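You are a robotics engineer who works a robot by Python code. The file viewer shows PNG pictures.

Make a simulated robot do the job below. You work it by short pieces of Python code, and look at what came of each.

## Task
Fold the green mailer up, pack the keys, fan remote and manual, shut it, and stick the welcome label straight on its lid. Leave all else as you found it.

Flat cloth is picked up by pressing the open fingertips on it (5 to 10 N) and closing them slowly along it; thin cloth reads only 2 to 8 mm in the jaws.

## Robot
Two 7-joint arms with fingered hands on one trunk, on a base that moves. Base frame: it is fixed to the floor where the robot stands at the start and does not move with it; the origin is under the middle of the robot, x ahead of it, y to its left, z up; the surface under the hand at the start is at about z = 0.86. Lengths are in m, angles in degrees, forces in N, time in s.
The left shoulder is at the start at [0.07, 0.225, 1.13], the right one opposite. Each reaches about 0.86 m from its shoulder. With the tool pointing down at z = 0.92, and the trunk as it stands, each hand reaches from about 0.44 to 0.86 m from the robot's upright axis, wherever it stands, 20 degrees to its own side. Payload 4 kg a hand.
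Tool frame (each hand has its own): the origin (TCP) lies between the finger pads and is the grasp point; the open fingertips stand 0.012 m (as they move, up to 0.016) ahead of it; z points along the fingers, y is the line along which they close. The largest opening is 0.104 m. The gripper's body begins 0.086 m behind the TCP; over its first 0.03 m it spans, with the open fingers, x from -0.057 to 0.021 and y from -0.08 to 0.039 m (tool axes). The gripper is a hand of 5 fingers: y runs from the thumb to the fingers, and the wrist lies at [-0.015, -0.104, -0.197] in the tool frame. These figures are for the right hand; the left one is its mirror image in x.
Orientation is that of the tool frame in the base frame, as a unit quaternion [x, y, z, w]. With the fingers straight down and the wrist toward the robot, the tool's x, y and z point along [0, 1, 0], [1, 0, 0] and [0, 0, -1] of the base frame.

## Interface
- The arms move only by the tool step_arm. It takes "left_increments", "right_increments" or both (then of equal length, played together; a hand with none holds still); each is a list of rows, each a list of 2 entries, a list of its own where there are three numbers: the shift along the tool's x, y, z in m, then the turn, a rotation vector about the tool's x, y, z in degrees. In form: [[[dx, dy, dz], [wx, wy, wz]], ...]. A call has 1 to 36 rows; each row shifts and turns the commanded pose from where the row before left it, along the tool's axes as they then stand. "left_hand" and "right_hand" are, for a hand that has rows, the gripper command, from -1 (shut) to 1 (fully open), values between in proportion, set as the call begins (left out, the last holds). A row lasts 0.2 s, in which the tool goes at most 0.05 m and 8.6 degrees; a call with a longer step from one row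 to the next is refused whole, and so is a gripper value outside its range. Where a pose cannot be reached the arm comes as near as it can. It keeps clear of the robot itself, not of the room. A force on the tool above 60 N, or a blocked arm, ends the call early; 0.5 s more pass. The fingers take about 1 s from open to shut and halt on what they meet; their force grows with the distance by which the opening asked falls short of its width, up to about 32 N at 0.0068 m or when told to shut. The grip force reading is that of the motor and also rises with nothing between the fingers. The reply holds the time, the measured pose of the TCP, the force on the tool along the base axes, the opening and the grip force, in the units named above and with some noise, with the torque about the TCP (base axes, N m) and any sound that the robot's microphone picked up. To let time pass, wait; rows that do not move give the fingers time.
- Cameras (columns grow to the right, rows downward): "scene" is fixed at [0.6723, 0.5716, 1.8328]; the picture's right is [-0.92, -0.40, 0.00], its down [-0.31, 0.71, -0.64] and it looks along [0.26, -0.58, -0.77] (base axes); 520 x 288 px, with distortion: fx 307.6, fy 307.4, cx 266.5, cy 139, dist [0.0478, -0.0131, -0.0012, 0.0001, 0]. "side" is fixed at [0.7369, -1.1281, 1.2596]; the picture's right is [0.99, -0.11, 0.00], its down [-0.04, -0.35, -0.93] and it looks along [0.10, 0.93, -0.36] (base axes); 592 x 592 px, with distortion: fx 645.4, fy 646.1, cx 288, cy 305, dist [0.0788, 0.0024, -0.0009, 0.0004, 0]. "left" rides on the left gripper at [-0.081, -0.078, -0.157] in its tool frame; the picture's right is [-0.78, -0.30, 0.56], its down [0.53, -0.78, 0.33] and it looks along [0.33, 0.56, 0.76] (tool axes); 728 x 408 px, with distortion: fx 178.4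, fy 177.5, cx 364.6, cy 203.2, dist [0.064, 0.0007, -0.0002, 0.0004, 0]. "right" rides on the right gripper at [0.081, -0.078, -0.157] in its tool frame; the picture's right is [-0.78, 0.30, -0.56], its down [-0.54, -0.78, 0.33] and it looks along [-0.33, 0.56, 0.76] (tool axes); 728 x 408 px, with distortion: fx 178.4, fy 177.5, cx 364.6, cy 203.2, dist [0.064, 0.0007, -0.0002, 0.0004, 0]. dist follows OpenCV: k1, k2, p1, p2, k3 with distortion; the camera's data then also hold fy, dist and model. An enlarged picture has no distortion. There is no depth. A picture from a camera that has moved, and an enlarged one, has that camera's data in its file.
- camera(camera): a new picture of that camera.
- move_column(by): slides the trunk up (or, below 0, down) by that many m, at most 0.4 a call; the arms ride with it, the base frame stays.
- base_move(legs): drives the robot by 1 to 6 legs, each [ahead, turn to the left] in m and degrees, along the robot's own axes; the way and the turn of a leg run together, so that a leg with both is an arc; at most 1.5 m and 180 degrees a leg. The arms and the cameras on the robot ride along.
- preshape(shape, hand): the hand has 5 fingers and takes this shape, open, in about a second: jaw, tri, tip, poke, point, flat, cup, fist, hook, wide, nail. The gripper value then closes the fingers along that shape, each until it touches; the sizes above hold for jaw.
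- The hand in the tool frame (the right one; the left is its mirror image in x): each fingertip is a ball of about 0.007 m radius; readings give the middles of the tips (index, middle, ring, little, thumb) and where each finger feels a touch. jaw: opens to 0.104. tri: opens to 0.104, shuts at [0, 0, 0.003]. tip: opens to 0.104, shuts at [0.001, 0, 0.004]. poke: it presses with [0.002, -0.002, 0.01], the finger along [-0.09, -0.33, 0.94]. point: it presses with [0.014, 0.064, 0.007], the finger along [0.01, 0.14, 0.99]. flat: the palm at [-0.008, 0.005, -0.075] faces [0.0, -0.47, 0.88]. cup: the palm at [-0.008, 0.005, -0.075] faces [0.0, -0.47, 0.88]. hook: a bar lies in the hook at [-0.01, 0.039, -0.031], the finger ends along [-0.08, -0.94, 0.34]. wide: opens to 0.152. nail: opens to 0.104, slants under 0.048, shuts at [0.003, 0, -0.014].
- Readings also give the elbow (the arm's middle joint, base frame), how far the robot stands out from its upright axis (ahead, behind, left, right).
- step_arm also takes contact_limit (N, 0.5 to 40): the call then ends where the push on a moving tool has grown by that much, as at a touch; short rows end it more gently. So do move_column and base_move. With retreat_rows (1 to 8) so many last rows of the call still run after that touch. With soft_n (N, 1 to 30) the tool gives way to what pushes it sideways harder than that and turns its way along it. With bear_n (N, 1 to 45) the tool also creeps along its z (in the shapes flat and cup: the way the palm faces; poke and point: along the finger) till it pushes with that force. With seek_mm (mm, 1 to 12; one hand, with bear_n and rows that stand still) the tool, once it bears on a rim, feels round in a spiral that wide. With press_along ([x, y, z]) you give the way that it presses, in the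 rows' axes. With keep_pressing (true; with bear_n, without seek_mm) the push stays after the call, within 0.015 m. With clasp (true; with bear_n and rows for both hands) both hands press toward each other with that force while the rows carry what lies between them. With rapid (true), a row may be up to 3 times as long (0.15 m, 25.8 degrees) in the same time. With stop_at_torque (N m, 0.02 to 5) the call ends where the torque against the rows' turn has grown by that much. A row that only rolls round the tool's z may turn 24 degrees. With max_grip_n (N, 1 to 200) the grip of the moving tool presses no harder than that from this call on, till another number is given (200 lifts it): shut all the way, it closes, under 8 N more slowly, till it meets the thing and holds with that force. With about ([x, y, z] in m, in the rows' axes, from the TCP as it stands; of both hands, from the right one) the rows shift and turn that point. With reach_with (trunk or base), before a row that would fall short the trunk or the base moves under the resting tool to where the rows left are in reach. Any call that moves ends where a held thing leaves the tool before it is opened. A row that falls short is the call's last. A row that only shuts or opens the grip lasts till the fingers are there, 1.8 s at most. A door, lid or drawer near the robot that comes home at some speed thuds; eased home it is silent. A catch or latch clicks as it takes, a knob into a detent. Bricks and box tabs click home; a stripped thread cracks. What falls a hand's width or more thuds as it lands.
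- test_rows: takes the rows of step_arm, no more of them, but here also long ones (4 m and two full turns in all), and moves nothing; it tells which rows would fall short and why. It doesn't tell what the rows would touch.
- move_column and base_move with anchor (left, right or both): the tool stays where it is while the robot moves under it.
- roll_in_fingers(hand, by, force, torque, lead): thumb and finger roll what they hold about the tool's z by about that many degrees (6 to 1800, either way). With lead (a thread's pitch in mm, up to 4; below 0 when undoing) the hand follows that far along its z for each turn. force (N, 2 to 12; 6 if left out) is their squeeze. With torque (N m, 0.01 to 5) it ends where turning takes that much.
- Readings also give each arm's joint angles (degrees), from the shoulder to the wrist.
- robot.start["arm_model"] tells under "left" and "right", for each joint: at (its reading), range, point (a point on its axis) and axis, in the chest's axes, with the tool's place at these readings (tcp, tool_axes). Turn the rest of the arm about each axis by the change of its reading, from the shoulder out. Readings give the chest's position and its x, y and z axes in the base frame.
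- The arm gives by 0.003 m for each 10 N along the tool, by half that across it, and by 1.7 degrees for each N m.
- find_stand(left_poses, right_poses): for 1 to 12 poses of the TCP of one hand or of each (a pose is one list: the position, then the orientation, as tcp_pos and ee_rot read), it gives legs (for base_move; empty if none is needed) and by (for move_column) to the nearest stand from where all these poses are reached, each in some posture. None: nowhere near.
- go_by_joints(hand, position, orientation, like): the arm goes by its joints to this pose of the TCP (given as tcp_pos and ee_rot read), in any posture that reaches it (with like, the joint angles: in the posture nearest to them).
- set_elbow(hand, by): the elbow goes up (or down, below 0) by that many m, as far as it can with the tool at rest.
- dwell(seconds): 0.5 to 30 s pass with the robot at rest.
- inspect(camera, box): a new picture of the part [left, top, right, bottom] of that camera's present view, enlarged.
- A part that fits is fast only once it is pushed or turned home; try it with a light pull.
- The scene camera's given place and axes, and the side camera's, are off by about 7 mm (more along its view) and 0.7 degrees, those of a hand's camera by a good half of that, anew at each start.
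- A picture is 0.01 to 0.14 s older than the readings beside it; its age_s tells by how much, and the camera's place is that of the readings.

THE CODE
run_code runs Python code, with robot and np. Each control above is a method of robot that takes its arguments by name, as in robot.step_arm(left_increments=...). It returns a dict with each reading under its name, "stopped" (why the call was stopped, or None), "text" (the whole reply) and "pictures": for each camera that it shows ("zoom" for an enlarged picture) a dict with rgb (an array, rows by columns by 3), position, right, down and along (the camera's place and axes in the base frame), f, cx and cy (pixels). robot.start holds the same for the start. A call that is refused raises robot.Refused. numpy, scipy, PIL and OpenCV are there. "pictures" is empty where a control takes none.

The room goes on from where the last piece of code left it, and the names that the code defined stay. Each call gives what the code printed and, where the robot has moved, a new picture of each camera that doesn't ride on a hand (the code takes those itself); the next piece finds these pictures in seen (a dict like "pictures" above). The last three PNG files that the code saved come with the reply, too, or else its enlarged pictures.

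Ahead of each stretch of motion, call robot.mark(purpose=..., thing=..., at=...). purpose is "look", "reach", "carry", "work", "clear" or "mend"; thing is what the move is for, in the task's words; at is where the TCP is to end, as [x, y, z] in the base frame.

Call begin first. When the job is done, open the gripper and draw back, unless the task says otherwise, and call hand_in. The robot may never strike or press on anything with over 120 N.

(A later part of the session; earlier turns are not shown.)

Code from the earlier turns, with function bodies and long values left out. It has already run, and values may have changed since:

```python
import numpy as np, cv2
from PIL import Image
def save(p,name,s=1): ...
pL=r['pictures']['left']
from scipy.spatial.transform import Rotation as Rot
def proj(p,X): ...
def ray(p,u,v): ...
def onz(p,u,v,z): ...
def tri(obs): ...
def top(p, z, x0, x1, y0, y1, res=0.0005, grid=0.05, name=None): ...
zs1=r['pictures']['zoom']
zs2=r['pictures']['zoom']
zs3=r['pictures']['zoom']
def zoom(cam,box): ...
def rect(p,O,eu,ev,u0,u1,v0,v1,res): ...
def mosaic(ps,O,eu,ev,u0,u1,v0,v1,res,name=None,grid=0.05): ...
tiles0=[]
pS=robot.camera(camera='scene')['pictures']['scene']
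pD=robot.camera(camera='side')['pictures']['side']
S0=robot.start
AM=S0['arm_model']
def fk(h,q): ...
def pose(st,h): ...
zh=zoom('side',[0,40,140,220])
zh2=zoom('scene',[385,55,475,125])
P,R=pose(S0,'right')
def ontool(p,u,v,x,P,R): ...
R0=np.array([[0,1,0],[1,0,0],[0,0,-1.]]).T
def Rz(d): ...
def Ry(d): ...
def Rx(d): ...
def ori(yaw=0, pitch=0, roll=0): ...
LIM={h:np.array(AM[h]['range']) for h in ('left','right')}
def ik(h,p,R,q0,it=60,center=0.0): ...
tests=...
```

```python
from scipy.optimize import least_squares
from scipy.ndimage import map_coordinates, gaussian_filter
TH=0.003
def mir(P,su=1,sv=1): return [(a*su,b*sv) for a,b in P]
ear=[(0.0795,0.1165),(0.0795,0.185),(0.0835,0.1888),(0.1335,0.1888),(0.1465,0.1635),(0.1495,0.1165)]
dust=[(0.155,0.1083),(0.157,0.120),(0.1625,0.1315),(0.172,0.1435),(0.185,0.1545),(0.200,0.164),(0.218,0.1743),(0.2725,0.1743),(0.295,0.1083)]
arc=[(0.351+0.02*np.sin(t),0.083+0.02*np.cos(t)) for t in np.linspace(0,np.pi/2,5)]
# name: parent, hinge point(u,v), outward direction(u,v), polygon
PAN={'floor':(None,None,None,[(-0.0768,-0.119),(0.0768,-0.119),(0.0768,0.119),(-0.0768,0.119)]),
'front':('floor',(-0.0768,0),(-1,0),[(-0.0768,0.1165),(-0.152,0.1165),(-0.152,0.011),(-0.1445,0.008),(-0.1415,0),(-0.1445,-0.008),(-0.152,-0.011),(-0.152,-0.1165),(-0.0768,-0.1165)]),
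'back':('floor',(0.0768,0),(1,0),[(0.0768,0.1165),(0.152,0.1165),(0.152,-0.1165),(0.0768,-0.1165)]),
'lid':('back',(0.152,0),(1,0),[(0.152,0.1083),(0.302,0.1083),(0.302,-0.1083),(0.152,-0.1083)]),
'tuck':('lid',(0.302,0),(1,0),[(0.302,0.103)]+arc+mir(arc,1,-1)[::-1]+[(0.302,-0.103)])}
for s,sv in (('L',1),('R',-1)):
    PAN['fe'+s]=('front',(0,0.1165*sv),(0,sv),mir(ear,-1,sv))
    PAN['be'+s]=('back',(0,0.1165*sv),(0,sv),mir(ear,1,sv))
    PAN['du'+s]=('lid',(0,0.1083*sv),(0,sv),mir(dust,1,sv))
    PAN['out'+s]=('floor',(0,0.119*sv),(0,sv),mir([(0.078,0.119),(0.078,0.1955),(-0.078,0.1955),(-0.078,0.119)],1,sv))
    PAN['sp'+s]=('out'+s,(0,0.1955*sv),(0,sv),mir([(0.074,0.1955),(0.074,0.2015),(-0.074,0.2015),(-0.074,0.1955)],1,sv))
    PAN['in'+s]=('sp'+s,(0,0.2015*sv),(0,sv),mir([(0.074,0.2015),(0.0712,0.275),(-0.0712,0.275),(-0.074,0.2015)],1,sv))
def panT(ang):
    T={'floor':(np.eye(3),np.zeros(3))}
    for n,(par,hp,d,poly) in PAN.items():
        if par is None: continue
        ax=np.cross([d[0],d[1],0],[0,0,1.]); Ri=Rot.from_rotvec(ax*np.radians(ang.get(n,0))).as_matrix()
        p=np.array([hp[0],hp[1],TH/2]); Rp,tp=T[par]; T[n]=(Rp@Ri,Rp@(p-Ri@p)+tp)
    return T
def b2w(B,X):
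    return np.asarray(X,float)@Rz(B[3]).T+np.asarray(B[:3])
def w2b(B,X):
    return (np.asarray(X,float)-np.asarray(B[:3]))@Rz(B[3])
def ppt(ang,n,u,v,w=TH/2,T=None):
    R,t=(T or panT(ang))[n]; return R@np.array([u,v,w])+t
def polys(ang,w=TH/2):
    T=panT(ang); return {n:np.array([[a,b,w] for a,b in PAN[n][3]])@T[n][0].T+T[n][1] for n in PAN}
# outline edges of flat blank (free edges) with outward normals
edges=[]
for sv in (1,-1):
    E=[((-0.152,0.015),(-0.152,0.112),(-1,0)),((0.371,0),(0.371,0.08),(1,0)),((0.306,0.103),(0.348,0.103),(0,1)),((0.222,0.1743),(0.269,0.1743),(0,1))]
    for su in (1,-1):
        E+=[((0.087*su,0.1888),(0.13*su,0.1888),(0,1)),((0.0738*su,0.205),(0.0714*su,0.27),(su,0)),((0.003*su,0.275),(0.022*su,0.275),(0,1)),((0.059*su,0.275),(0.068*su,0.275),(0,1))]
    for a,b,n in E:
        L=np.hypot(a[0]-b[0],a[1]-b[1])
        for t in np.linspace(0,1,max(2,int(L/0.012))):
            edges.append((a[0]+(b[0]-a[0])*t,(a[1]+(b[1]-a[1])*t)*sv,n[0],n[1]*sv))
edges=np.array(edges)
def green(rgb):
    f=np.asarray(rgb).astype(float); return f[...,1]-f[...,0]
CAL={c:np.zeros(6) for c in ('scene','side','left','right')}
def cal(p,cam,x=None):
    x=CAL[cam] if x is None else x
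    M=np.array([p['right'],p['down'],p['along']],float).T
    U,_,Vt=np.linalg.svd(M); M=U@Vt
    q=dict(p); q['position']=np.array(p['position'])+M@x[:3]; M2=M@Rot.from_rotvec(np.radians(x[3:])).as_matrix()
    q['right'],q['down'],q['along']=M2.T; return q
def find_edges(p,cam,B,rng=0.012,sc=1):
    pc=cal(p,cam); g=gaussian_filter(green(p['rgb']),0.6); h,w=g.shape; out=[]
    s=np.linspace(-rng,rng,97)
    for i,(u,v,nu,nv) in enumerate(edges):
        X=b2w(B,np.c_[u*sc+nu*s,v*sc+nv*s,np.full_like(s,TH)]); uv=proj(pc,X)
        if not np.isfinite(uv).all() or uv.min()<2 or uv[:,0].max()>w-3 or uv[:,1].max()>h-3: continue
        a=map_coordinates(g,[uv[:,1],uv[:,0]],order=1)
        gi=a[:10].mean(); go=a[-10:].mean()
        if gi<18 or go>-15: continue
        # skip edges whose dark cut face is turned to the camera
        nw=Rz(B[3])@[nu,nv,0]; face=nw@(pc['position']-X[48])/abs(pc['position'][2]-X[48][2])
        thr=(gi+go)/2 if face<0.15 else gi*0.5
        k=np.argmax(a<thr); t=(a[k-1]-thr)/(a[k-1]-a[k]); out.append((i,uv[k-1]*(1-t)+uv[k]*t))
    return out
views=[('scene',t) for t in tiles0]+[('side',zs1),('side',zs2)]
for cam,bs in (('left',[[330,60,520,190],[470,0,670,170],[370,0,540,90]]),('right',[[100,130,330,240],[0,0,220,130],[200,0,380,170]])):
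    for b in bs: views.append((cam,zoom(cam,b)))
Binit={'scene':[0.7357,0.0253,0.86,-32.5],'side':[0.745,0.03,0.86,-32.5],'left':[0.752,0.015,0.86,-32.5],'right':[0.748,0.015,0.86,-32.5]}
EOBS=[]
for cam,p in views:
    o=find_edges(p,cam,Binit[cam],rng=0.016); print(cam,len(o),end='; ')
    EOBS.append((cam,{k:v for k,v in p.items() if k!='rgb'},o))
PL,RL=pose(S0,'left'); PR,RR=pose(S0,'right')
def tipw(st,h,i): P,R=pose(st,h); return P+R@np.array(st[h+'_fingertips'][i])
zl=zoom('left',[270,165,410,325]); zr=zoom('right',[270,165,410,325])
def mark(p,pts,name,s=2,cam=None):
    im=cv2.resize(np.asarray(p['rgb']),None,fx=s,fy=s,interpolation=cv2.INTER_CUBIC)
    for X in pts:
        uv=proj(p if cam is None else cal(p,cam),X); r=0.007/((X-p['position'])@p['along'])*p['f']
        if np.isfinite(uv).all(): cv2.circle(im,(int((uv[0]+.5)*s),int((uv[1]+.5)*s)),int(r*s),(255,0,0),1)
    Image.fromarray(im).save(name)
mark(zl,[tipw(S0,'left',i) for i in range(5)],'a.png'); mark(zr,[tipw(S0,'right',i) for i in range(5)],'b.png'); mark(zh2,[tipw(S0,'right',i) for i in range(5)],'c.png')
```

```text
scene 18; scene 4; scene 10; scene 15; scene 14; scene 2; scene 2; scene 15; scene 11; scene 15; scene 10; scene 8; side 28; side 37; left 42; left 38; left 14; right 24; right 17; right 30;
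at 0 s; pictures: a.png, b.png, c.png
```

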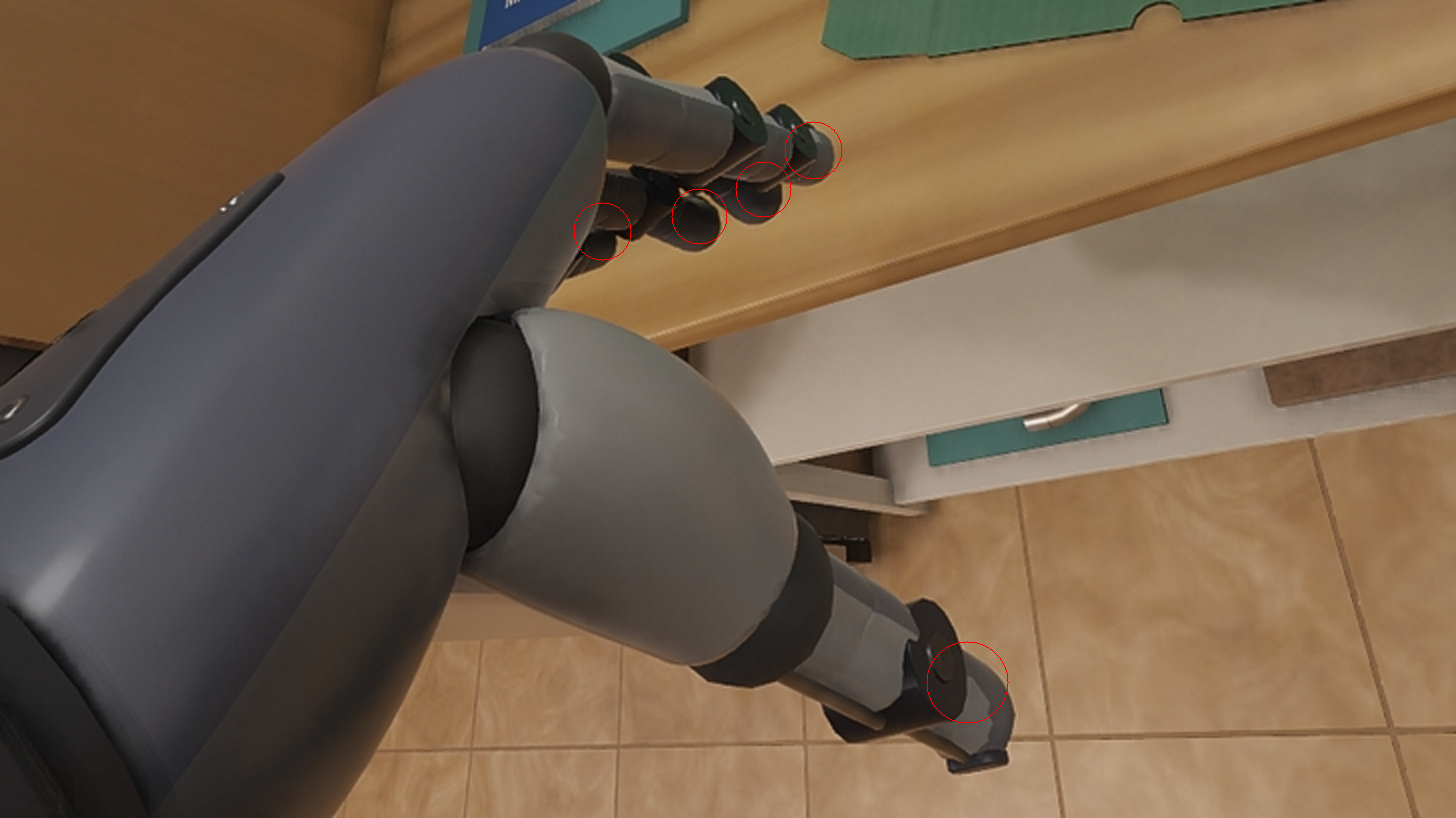

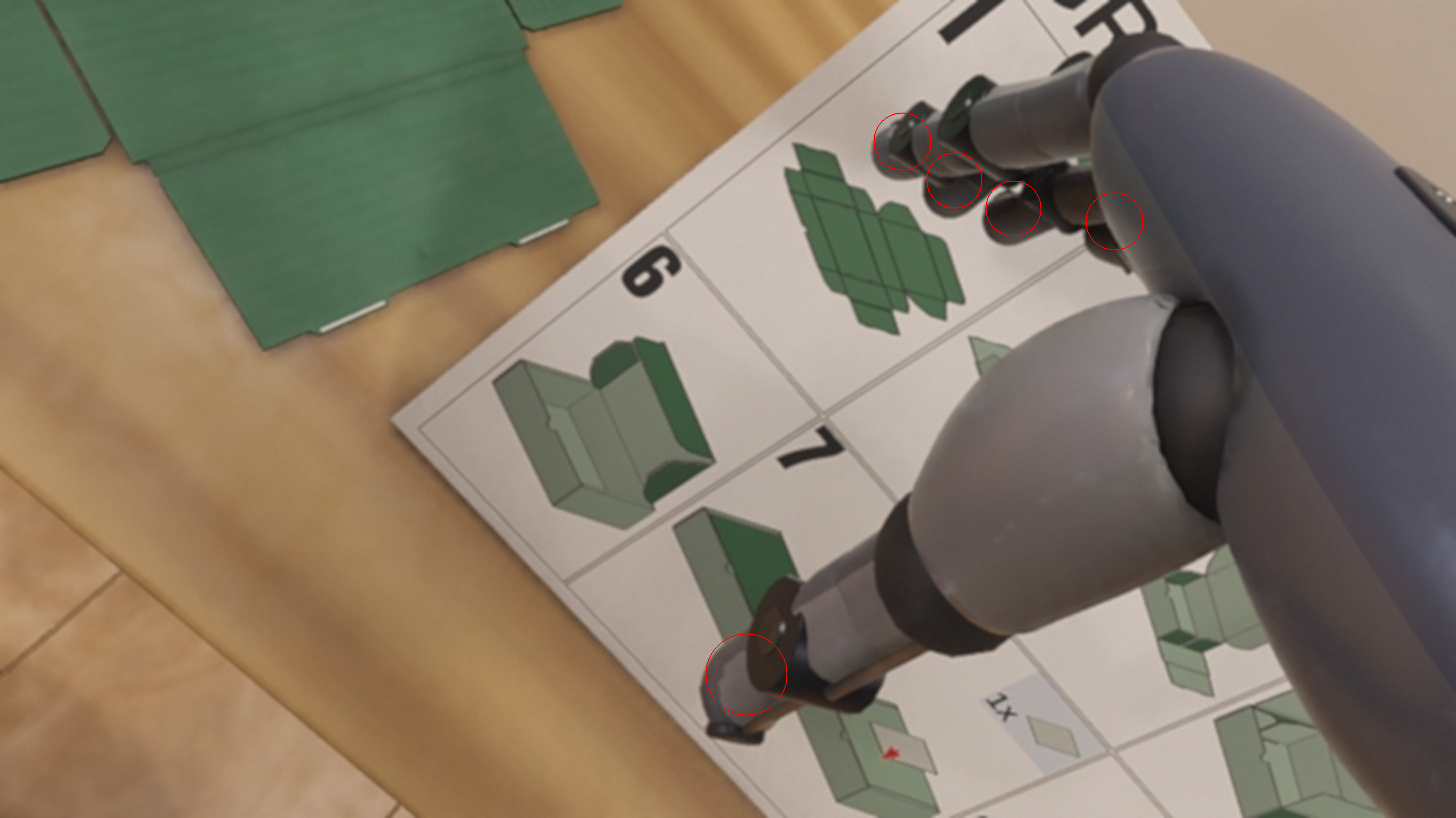

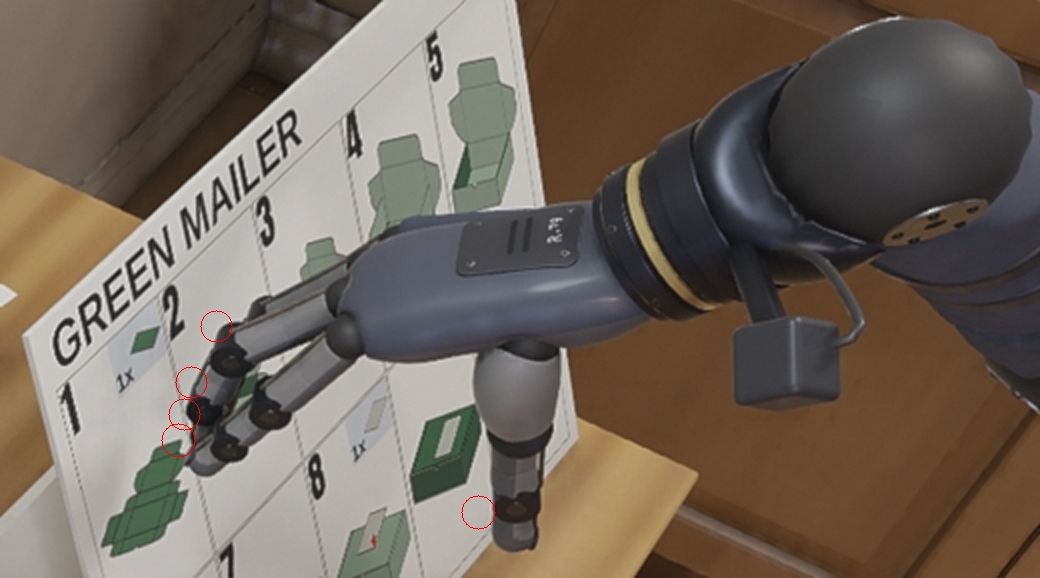

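```python
def nr(p): return {k:v for k,v in p.items() if k!='rgb'}
POBS=[]
def addp(cam,p,X,u,v,sig=0.001,s=2): POBS.append((cam,nr(p),np.array(X),(u/s-0.5,v/s-0.5),sig))
addp('scene',zh2,tipw(S0,'right',0),205,459,0.0015); addp('scene',zh2,tipw(S0,'right',4),514,533,0.0015)
addp('side',zh,tipw(S0,'right',4),167,1055,0.0015); addp('side',zh,tipw(S0,'right',3),748,978,0.0015)
for i,(u,v,s) in {0:(806,157,.0007),1:(754,196,.0007),2:(692,223,.0007),4:(975,705,.002)}.items(): addp('left',zl,tipw(S0,'left',i),u,v,s)
for i,(u,v,s) in {0:(901,150,.0007),1:(952,189,.0007),2:(1011,216,.0007),4:(741,688,.002)}.items(): addp('right',zr,tipw(S0,'right',i),u,v,s)
cams=['scene','side','left','right']
SIG={'scene':[.005,.005,.008,.5,.5,.5],'side':[.005,.005,.008,.5,.5,.5],'left':[.0025]*3+[.3]*3,'right':[.0025]*3+[.3]*3}
EG=[(0,c,p,o) for c,p,o in EOBS]
def bundle(Bs,ztab=0.86,zsig=0.005):
    n=len(Bs)
    def res(x):
        C={c:x[6*i:6*i+6] for i,c in enumerate(cams)}; z=x[24]; sc=x[25]; r=[]
        for c in cams: r+=list(C[c]/SIG[c])
        r+=[(z-ztab)/zsig,(sc-1)/0.015]
        for g,c,p,o in EG:
            if not o: continue
            B=[x[26+3*g],x[27+3*g],z,x[28+3*g]]; pc=cal(p,c,C[c])
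            uv=np.array([a[1] for a in o]); e=edges[[a[0] for a in o]]
            d=np.outer((uv[:,0]-pc['cx'])/pc['f'],pc['right'])+np.outer((uv[:,1]-pc['cy'])/pc['f'],pc['down'])+pc['along']
            X=w2b(B,pc['position']+d*((z+TH-pc['position'][2])/d[:,2])[:,None])
            r+=list(((X[:,:2]-e[:,:2]*sc)*e[:,2:]).sum(1)/(0.0012 if c=='scene' else 0.002))
        for c,p,X,uv,s in POBS:
            pc=cal(p,c,C[c]); r+=list((proj(pc,X)-uv)/pc['f']*((X-pc['position'])@pc['along'])/s)
        return np.array(r)
    x0=np.r_[np.concatenate([CAL[c] for c in cams]),ztab,1,np.ravel([[B[0],B[1],B[3]] for B in Bs])]
    s=least_squares(res,x0,loss='soft_l1',x_scale='jac'); x=s.x
    sd=np.sqrt(np.diag(np.linalg.inv(s.jac.T@s.jac)))
    for i,c in enumerate(cams): CAL[c]=x[6*i:6*i+6]; print(c,CAL[c])
    print('z',x[24],sd[24],'scale',x[25],sd[25],'rms',np.sqrt((s.fun**2).mean()),'pt res',s.fun[-2*len(POBS):].round(1))
    out=[np.array([x[26+3*g],x[27+3*g],x[24],x[28+3*g]]) for g in range(n)]; print(out,sd[26:]); return out
B0,=bundle([Binit['right']])
TA=-16.0
def tb(X): return np.asarray(X)@Rz(TA)
pSc=cal(pS,'scene'); pDc=cal(pD,'side'); pLc=cal(pL,'left')
mosaic([pSc],[0,0,0.86],Rz(TA)[:,0],Rz(TA)[:,1],0.4,1.2,-0.6,0.8,0.001,'a.png',grid=0.1)
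mosaic([pLc],[0,0,0.86],Rz(TA)[:,0],Rz(TA)[:,1],0.4,1.2,-0.3,1.1,0.001,'b.png',grid=0.1)
print(tb(B0[:3]))
```

```text
scene [-0.0044 -0.0049  0.0123  0.1949 -0.1418 -0.1366]
side [-0.0004 -0.0029  0.011  -0.2139 -0.0779  0.0224]
left [ 0.0024 -0.0022  0.0032 -0.1787 -0.2592  0.0309]
right [ 0.0006 -0.0016 -0.0019  0.0654 -0.0784 -0.133 ]
z 0.8603407758133507 0.0013607088318171338 scale 0.9950226920773779 0.003467693734435719 rms 0.3571480526548015 pt res [ 1.1  0.4 -0.1  0.4  0.  -0.2  1.  -0.7  0.4 -0.1  0.8  0.1 -0.2 -0.  -1.3 -0.2 -0.2  0.1  0.3 -0.2  0.1 -0.1  0.2 -0.7]
[array([  0.7482,   0.0161,   0.8603, -32.3608])] [0.0015 0.0007 0.1342]
[0.7147 0.2217 0.8603]
at 0 s; pictures: a.png, b.png
```

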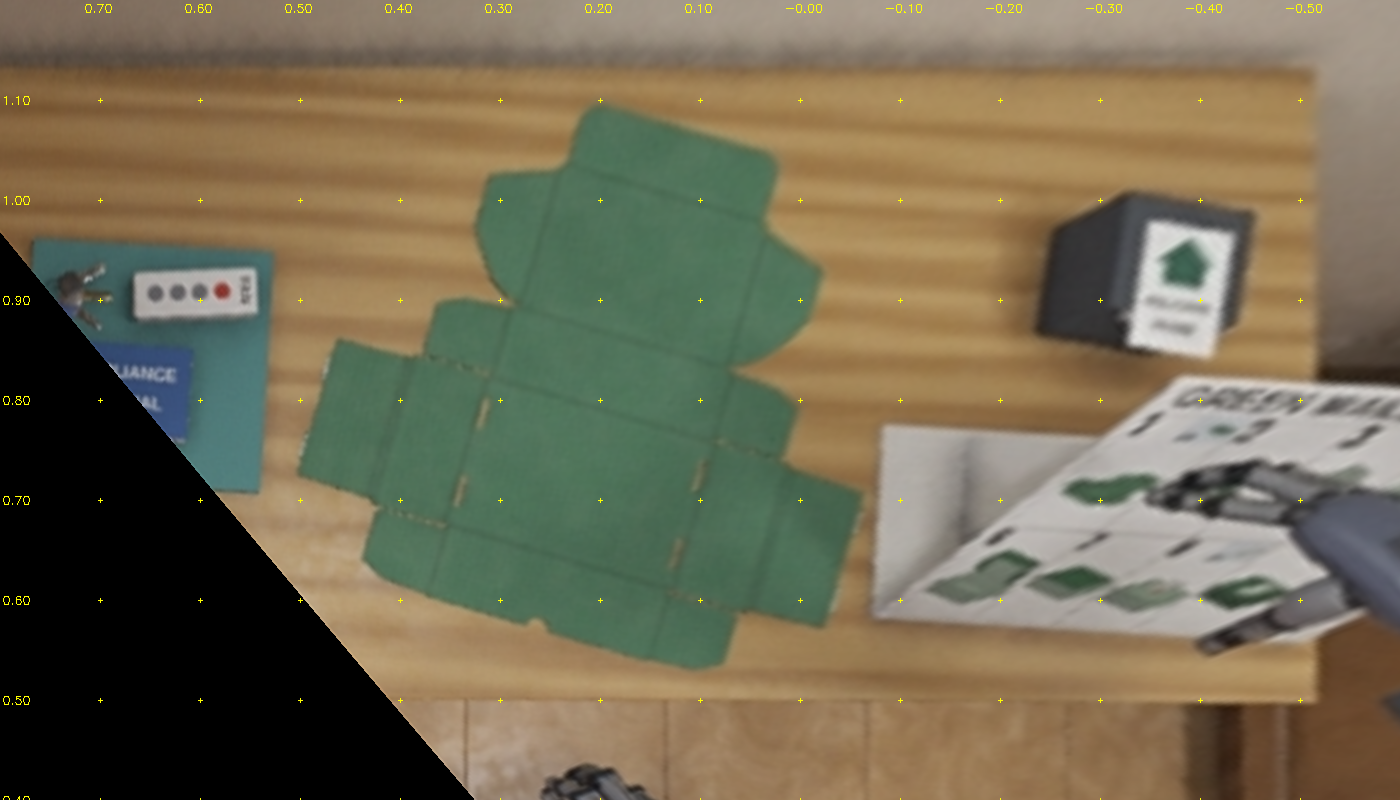

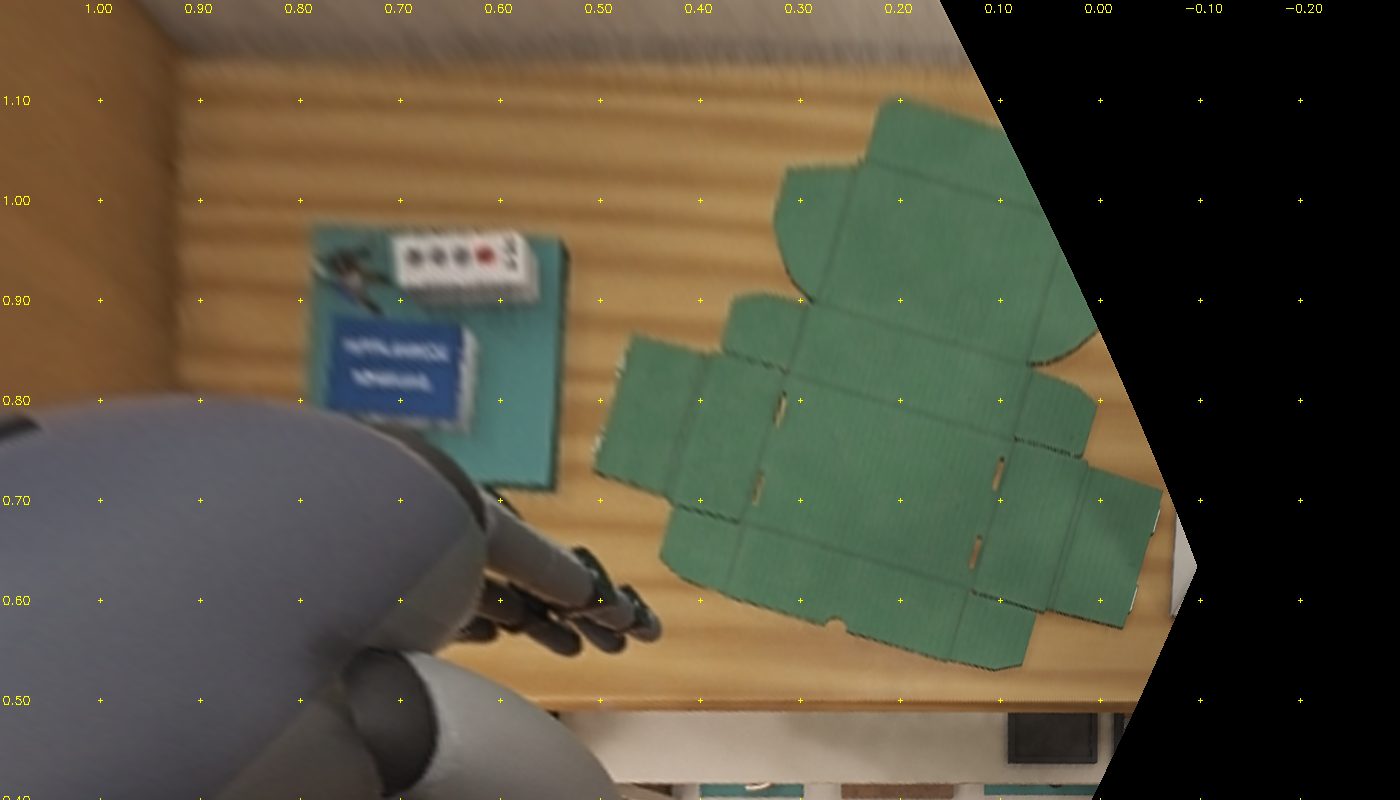

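```python
zLs=zoom('scene',[305,66,392,114]); zLd=zoom('side',[170,340,350,510]); zM=zoom('left',[270,105,350,185])
save(zLs,'a.png',2); save(zLd,'b.png',2); save(zM,'c.png',2)
```

```text
at 0 s; pictures: a.png, b.png, c.png
```

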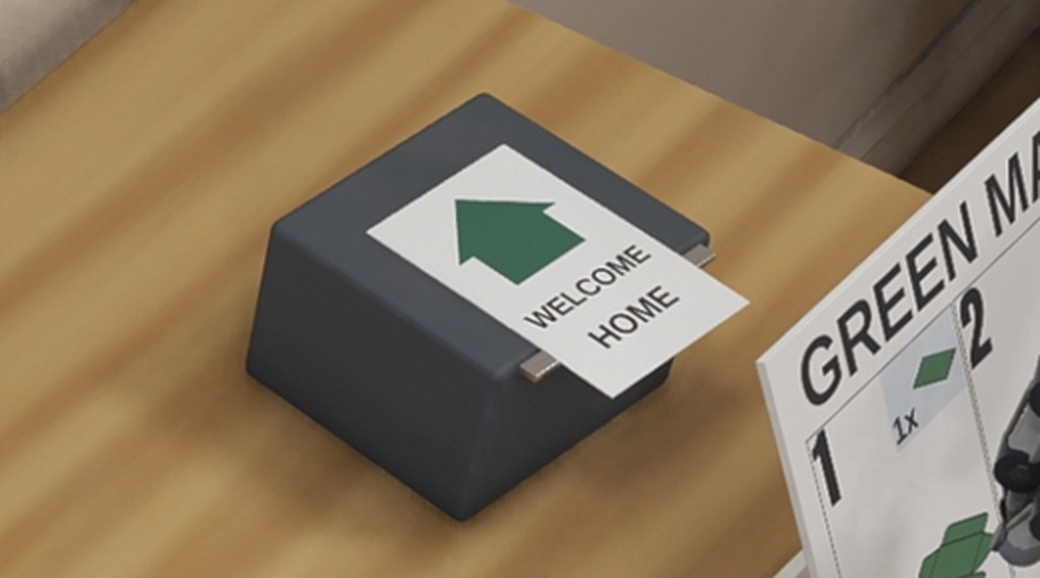

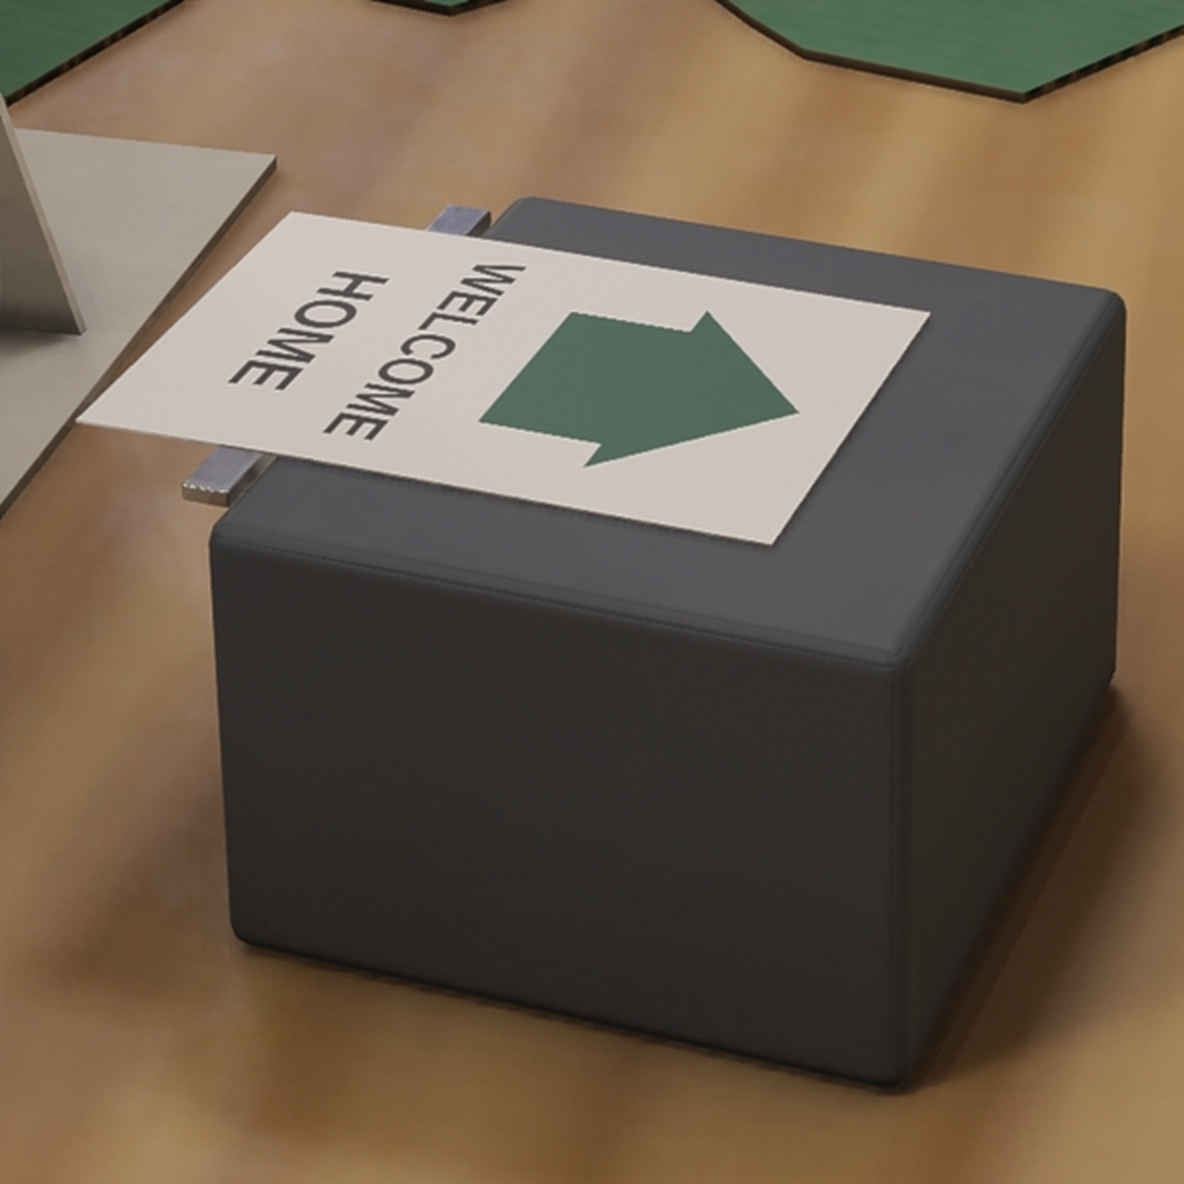

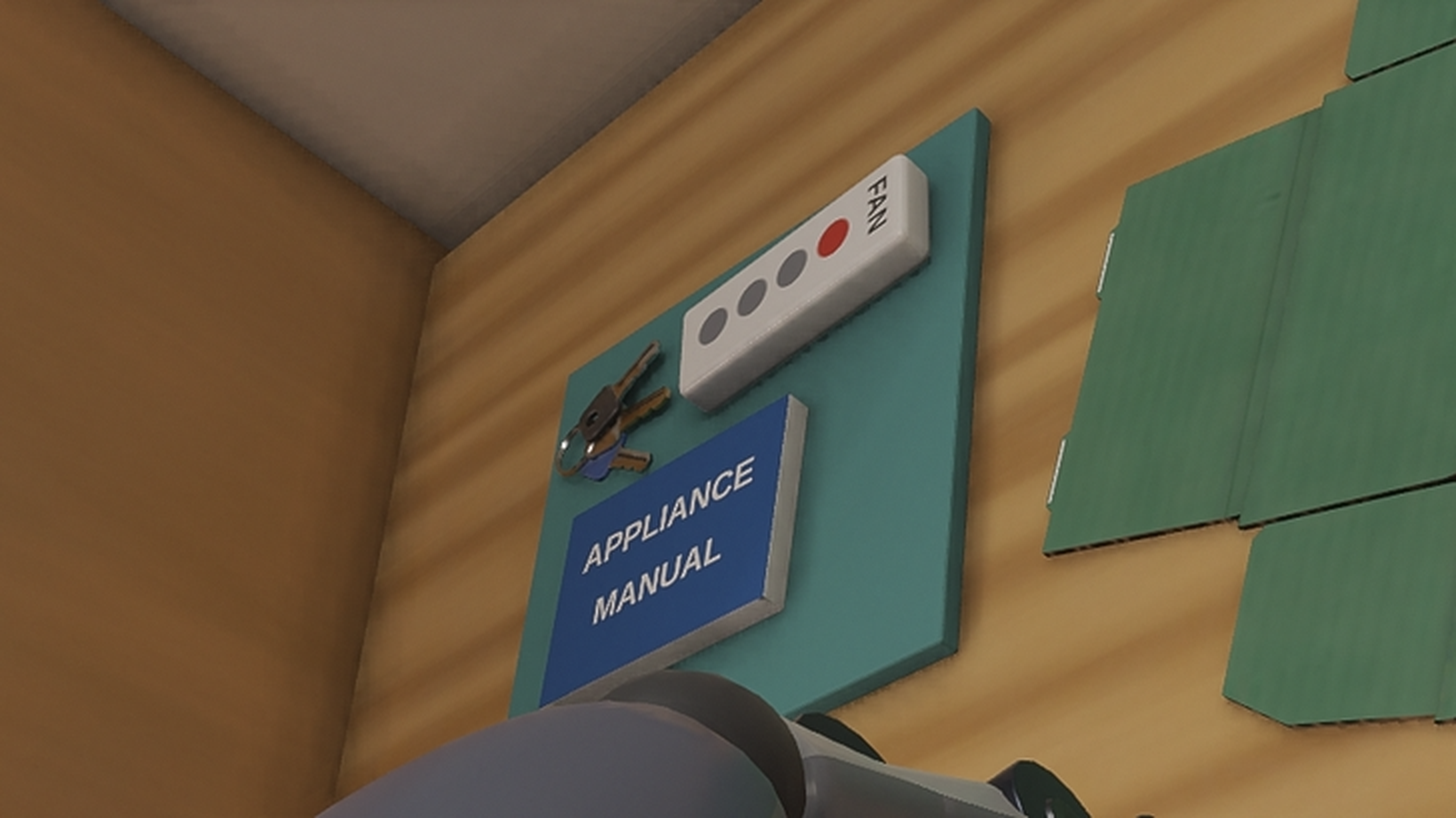

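```python
def T2(*obs,s=2):
    X,r=tri([(cal(p,c),u/s-.5,v/s-.5) for c,p,u,v in obs]); return X,r
LAB=[]
for a,b in (((367,232),(930,313)),((505,144),(772,544)),((749,302),(77,420)),((612,398),(292,212))):
    X,r=T2(('scene',zLs,*a),('side',zLd,*b)); LAB.append(X); print('label',tb(X),r)
LAB=np.array(LAB); print(np.linalg.norm(LAB-np.roll(LAB,1,0),axis=1))
for a,b in (((275,226),(1122,295)),((484,94),(902,662)),((709,238),(213,538)),((497,378),(522,198)),((535,378),(450,208))):
    X,r=T2(('scene',zLs,*a),('side',zLd,*b)); print('disp',tb(X),r)
X,r=T2(('scene',zLs,760,360),('side',pD,345,338)); print('stand top left',tb(X),r)
for n,a,b in (('man far right',(789,394),(612,623)),('man near right',(763,597),(280,603)),('man far left',(574,516),(700,515)),('mat far right',(976,108),(982,768)),('mat near right',(944,642),(36,708)),('mat far left',(569,376),(1085,538)),('rem red',(833,237),(812,630)),('rem 4',(712,327),(825,569)),('keyhole',(593,419),(893,533))):
    X,r=T2(('left',zM,*a),('side',zs3,*b)); print(n,tb(X),r)
def q_(R): return Rot.from_matrix(R).as_quat().tolist()
for x in (0.28,0.32,0.36):
    for y,yaw in ((-0.03,0),(-0.08,0),(-0.05,30)):
        r=robot.find_stand(right_poses=[[x,y,0.87]+q_(ori(yaw,10))]); print(x,y,yaw,r['text'])
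```

```text
label [ 0.9379 -0.2641  0.9363] [0.0005 0.0005]
label [ 0.925  -0.3395  0.9366] [0.0004 0.0004]
label [ 0.8132 -0.32    0.9357] [0.0004 0.0004]
label [ 0.8259 -0.2446  0.9354] [0.0004 0.0004]
[0.1137 0.0765 0.1135 0.0765]
disp [ 0.967  -0.2481  0.9338] [0.0002 0.0002]
disp [ 0.9475 -0.3633  0.934 ] [0.0004 0.0004]
disp [ 0.8423 -0.3455  0.9328] [0.0003 0.0003]
disp [ 0.8625 -0.2295  0.9337] [0.0005 0.0005]
disp [ 0.8518 -0.2371  0.9347] [0.0006 0.0006]
stand top left [ 0.7323 -0.0784  1.1245] [0.0008 0.0008]
man far right [0.8429 0.6105 0.8789] [0.0001 0.0001]
man near right [0.7542 0.618  0.8785] [0.0003 0.0003]
man far left [0.8525 0.734  0.8793] [0.0001 0.0001]
mat far right [0.9441 0.5293 0.8677] [0.0002 0.0002]
mat near right [0.7047 0.5423 0.8678] [0.0006 0.0006]
mat far left [0.9576 0.7686 0.8685] [0.0002 0.0002]
rem red [0.8971 0.5827 0.8865] [0. 0.]
rem 4 [0.8946 0.6485 0.8863] [0. 0.]
keyhole [0.9062 0.7342 0.8763] [0.0001 0.0001]
0.28 -0.03 0 legs: [[-0.075, 0.0]]
by: 0.0
0.28 -0.08 0 legs: []
by: 0.2
0.28 -0.05 30 legs: []
by: 0.2
0.32 -0.03 0 legs: []
by: 0.1
0.32 -0.08 0 legs: []
by: 0.1
0.32 -0.05 30 legs: []
by: 0.1
0.36 -0.03 0 legs: []
by: 0.0
0.36 -0.08 0 legs: []
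by: 0.1
0.36 -0.05 30 legs: []
by: 0.1
at 0 s; pictures: scene, side
```

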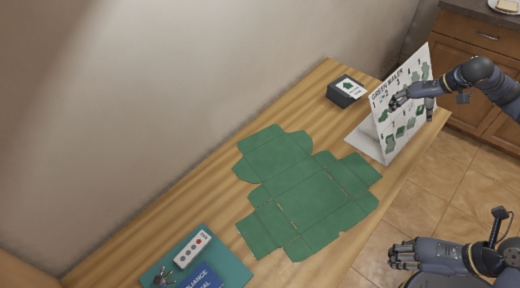

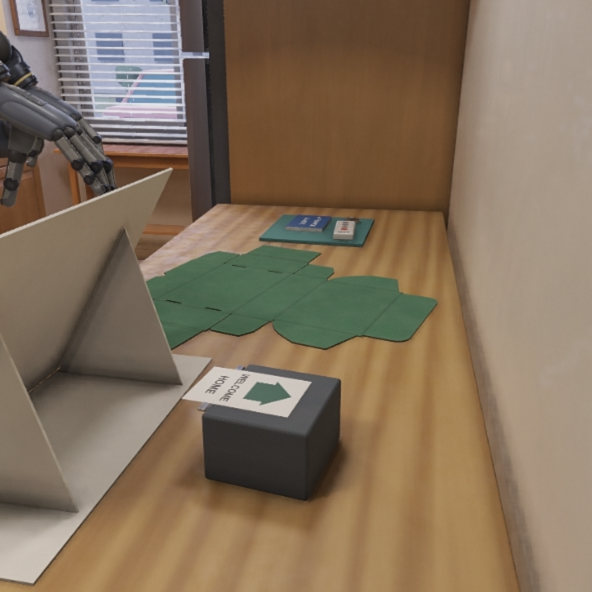

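```python
from scipy.spatial.transform import Slerp
ST=dict(S0)
def upd(r,show=True):
    global ST
    ST={**ST,**{k:v for k,v in r.items() if k!='pictures'}}
    if show: print(r['text'])
    return r
def tw(u,v,z=0.86): return Rz(TA)@np.array([u,v,z])
goal=tw(0.15,0.33,0); brg=np.degrees(np.arctan2(goal[1],goal[0])); print(goal,brg)
robot.mark(purpose='reach',thing='green mailer',at=b2w(B0,[0,0.08,0.15]).tolist())
upd(robot.move_column(by=0.12),False)
upd(robot.base_move(legs=[[0,float(brg)],[float(np.linalg.norm(goal)),0],[0,float(TA-brg)]]))
```

```text
[0.2351 0.2759 0.    ] 49.55604521958347
time_s: 9.7
left_tcp_pos: [0.7204, 0.3482, 1.1852]
left_ee_rot: [0.794, 0.608, 0.0, 0.001]
left_wrist_force: [0.7, 0.1, 0.0]
left_moment: [-0.06, 0.04, 0.0]
left_gripper_width: 0.1035
left_grasp_force: 0.1
left_shape: jaw
left_fingertips: [[-0.0062, 0.0579, 0.0035], [0.0107, 0.0579, 0.0043], [0.0277, 0.0592, -0.0004], [0.0425, 0.0572, -0.0189], [0.0001, -0.0587, 0.0019]]
left_joint angles: [73.9, 44.7, -41.2, 130.0, 64.9, -115.4, 63.8]
left_elbow: [0.6461, 0.6385, 1.1964]
right_tcp_pos: [0.6847, -0.1279, 1.2091]
right_ee_rot: [0.794, 0.608, 0.0, 0.0]
right_wrist_force: [0.1, -0.4, 0.0]
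right_moment: [-0.03, -0.01, 0.01]
right_gripper_width: 0.1036
right_grasp_force: 0.0
right_shape: jaw
right_fingertips: [[0.0056, 0.0581, 0.0032], [-0.0116, 0.0586, 0.0037], [-0.0278, 0.0595, 0.0], [-0.0428, 0.0577, -0.0194], [0.0002, -0.0588, 0.0016]]
right_joint angles: [79.2, 55.0, -45.8, 108.7, -113.4, 99.7, -138.6]
right_elbow: [0.3701, -0.2539, 1.225]
trunk travel left (down, up): [-0.745, 0.195]
robot x, y, heading: [0.2367, 0.2901, -14.8]
stands out: [0.618, 0.27, 0.526, 0.567]
chest position: [0.2371, 0.2853, 1.2501]
chest axes: [[0.9655, -0.2603, -0.0002], [0.2603, 0.9655, -0.0005], [0.0004, 0.0004, 1.0]]
at 10 s; pictures: scene, side
```

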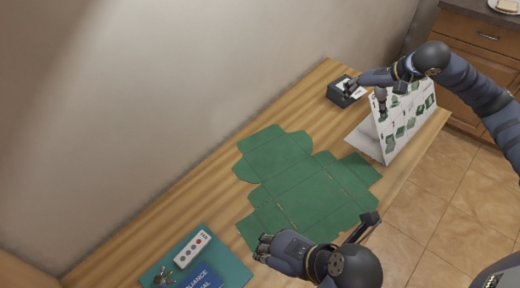

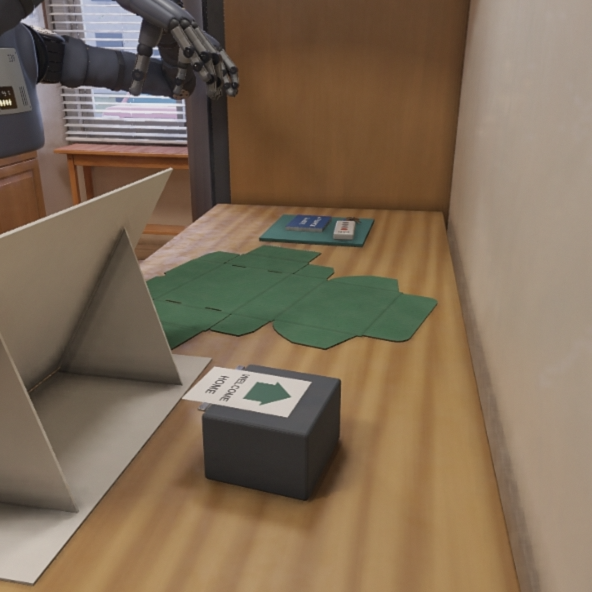

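```python
S1=dict(ST)
pL1=robot.camera(camera='left')['pictures']['left']; pR1=robot.camera(camera='right')['pictures']['right']
save(pL1,'a.png',2); save(pR1,'b.png',2)
zh3=zoom('side',[115,0,250,110])
mark(zh3,[tipw(ST,h,i) for h in ('left','right') for i in range(5)],'c.png',cam='side')
```

```text
at 10 s; pictures: a.png, b.png, c.png
```

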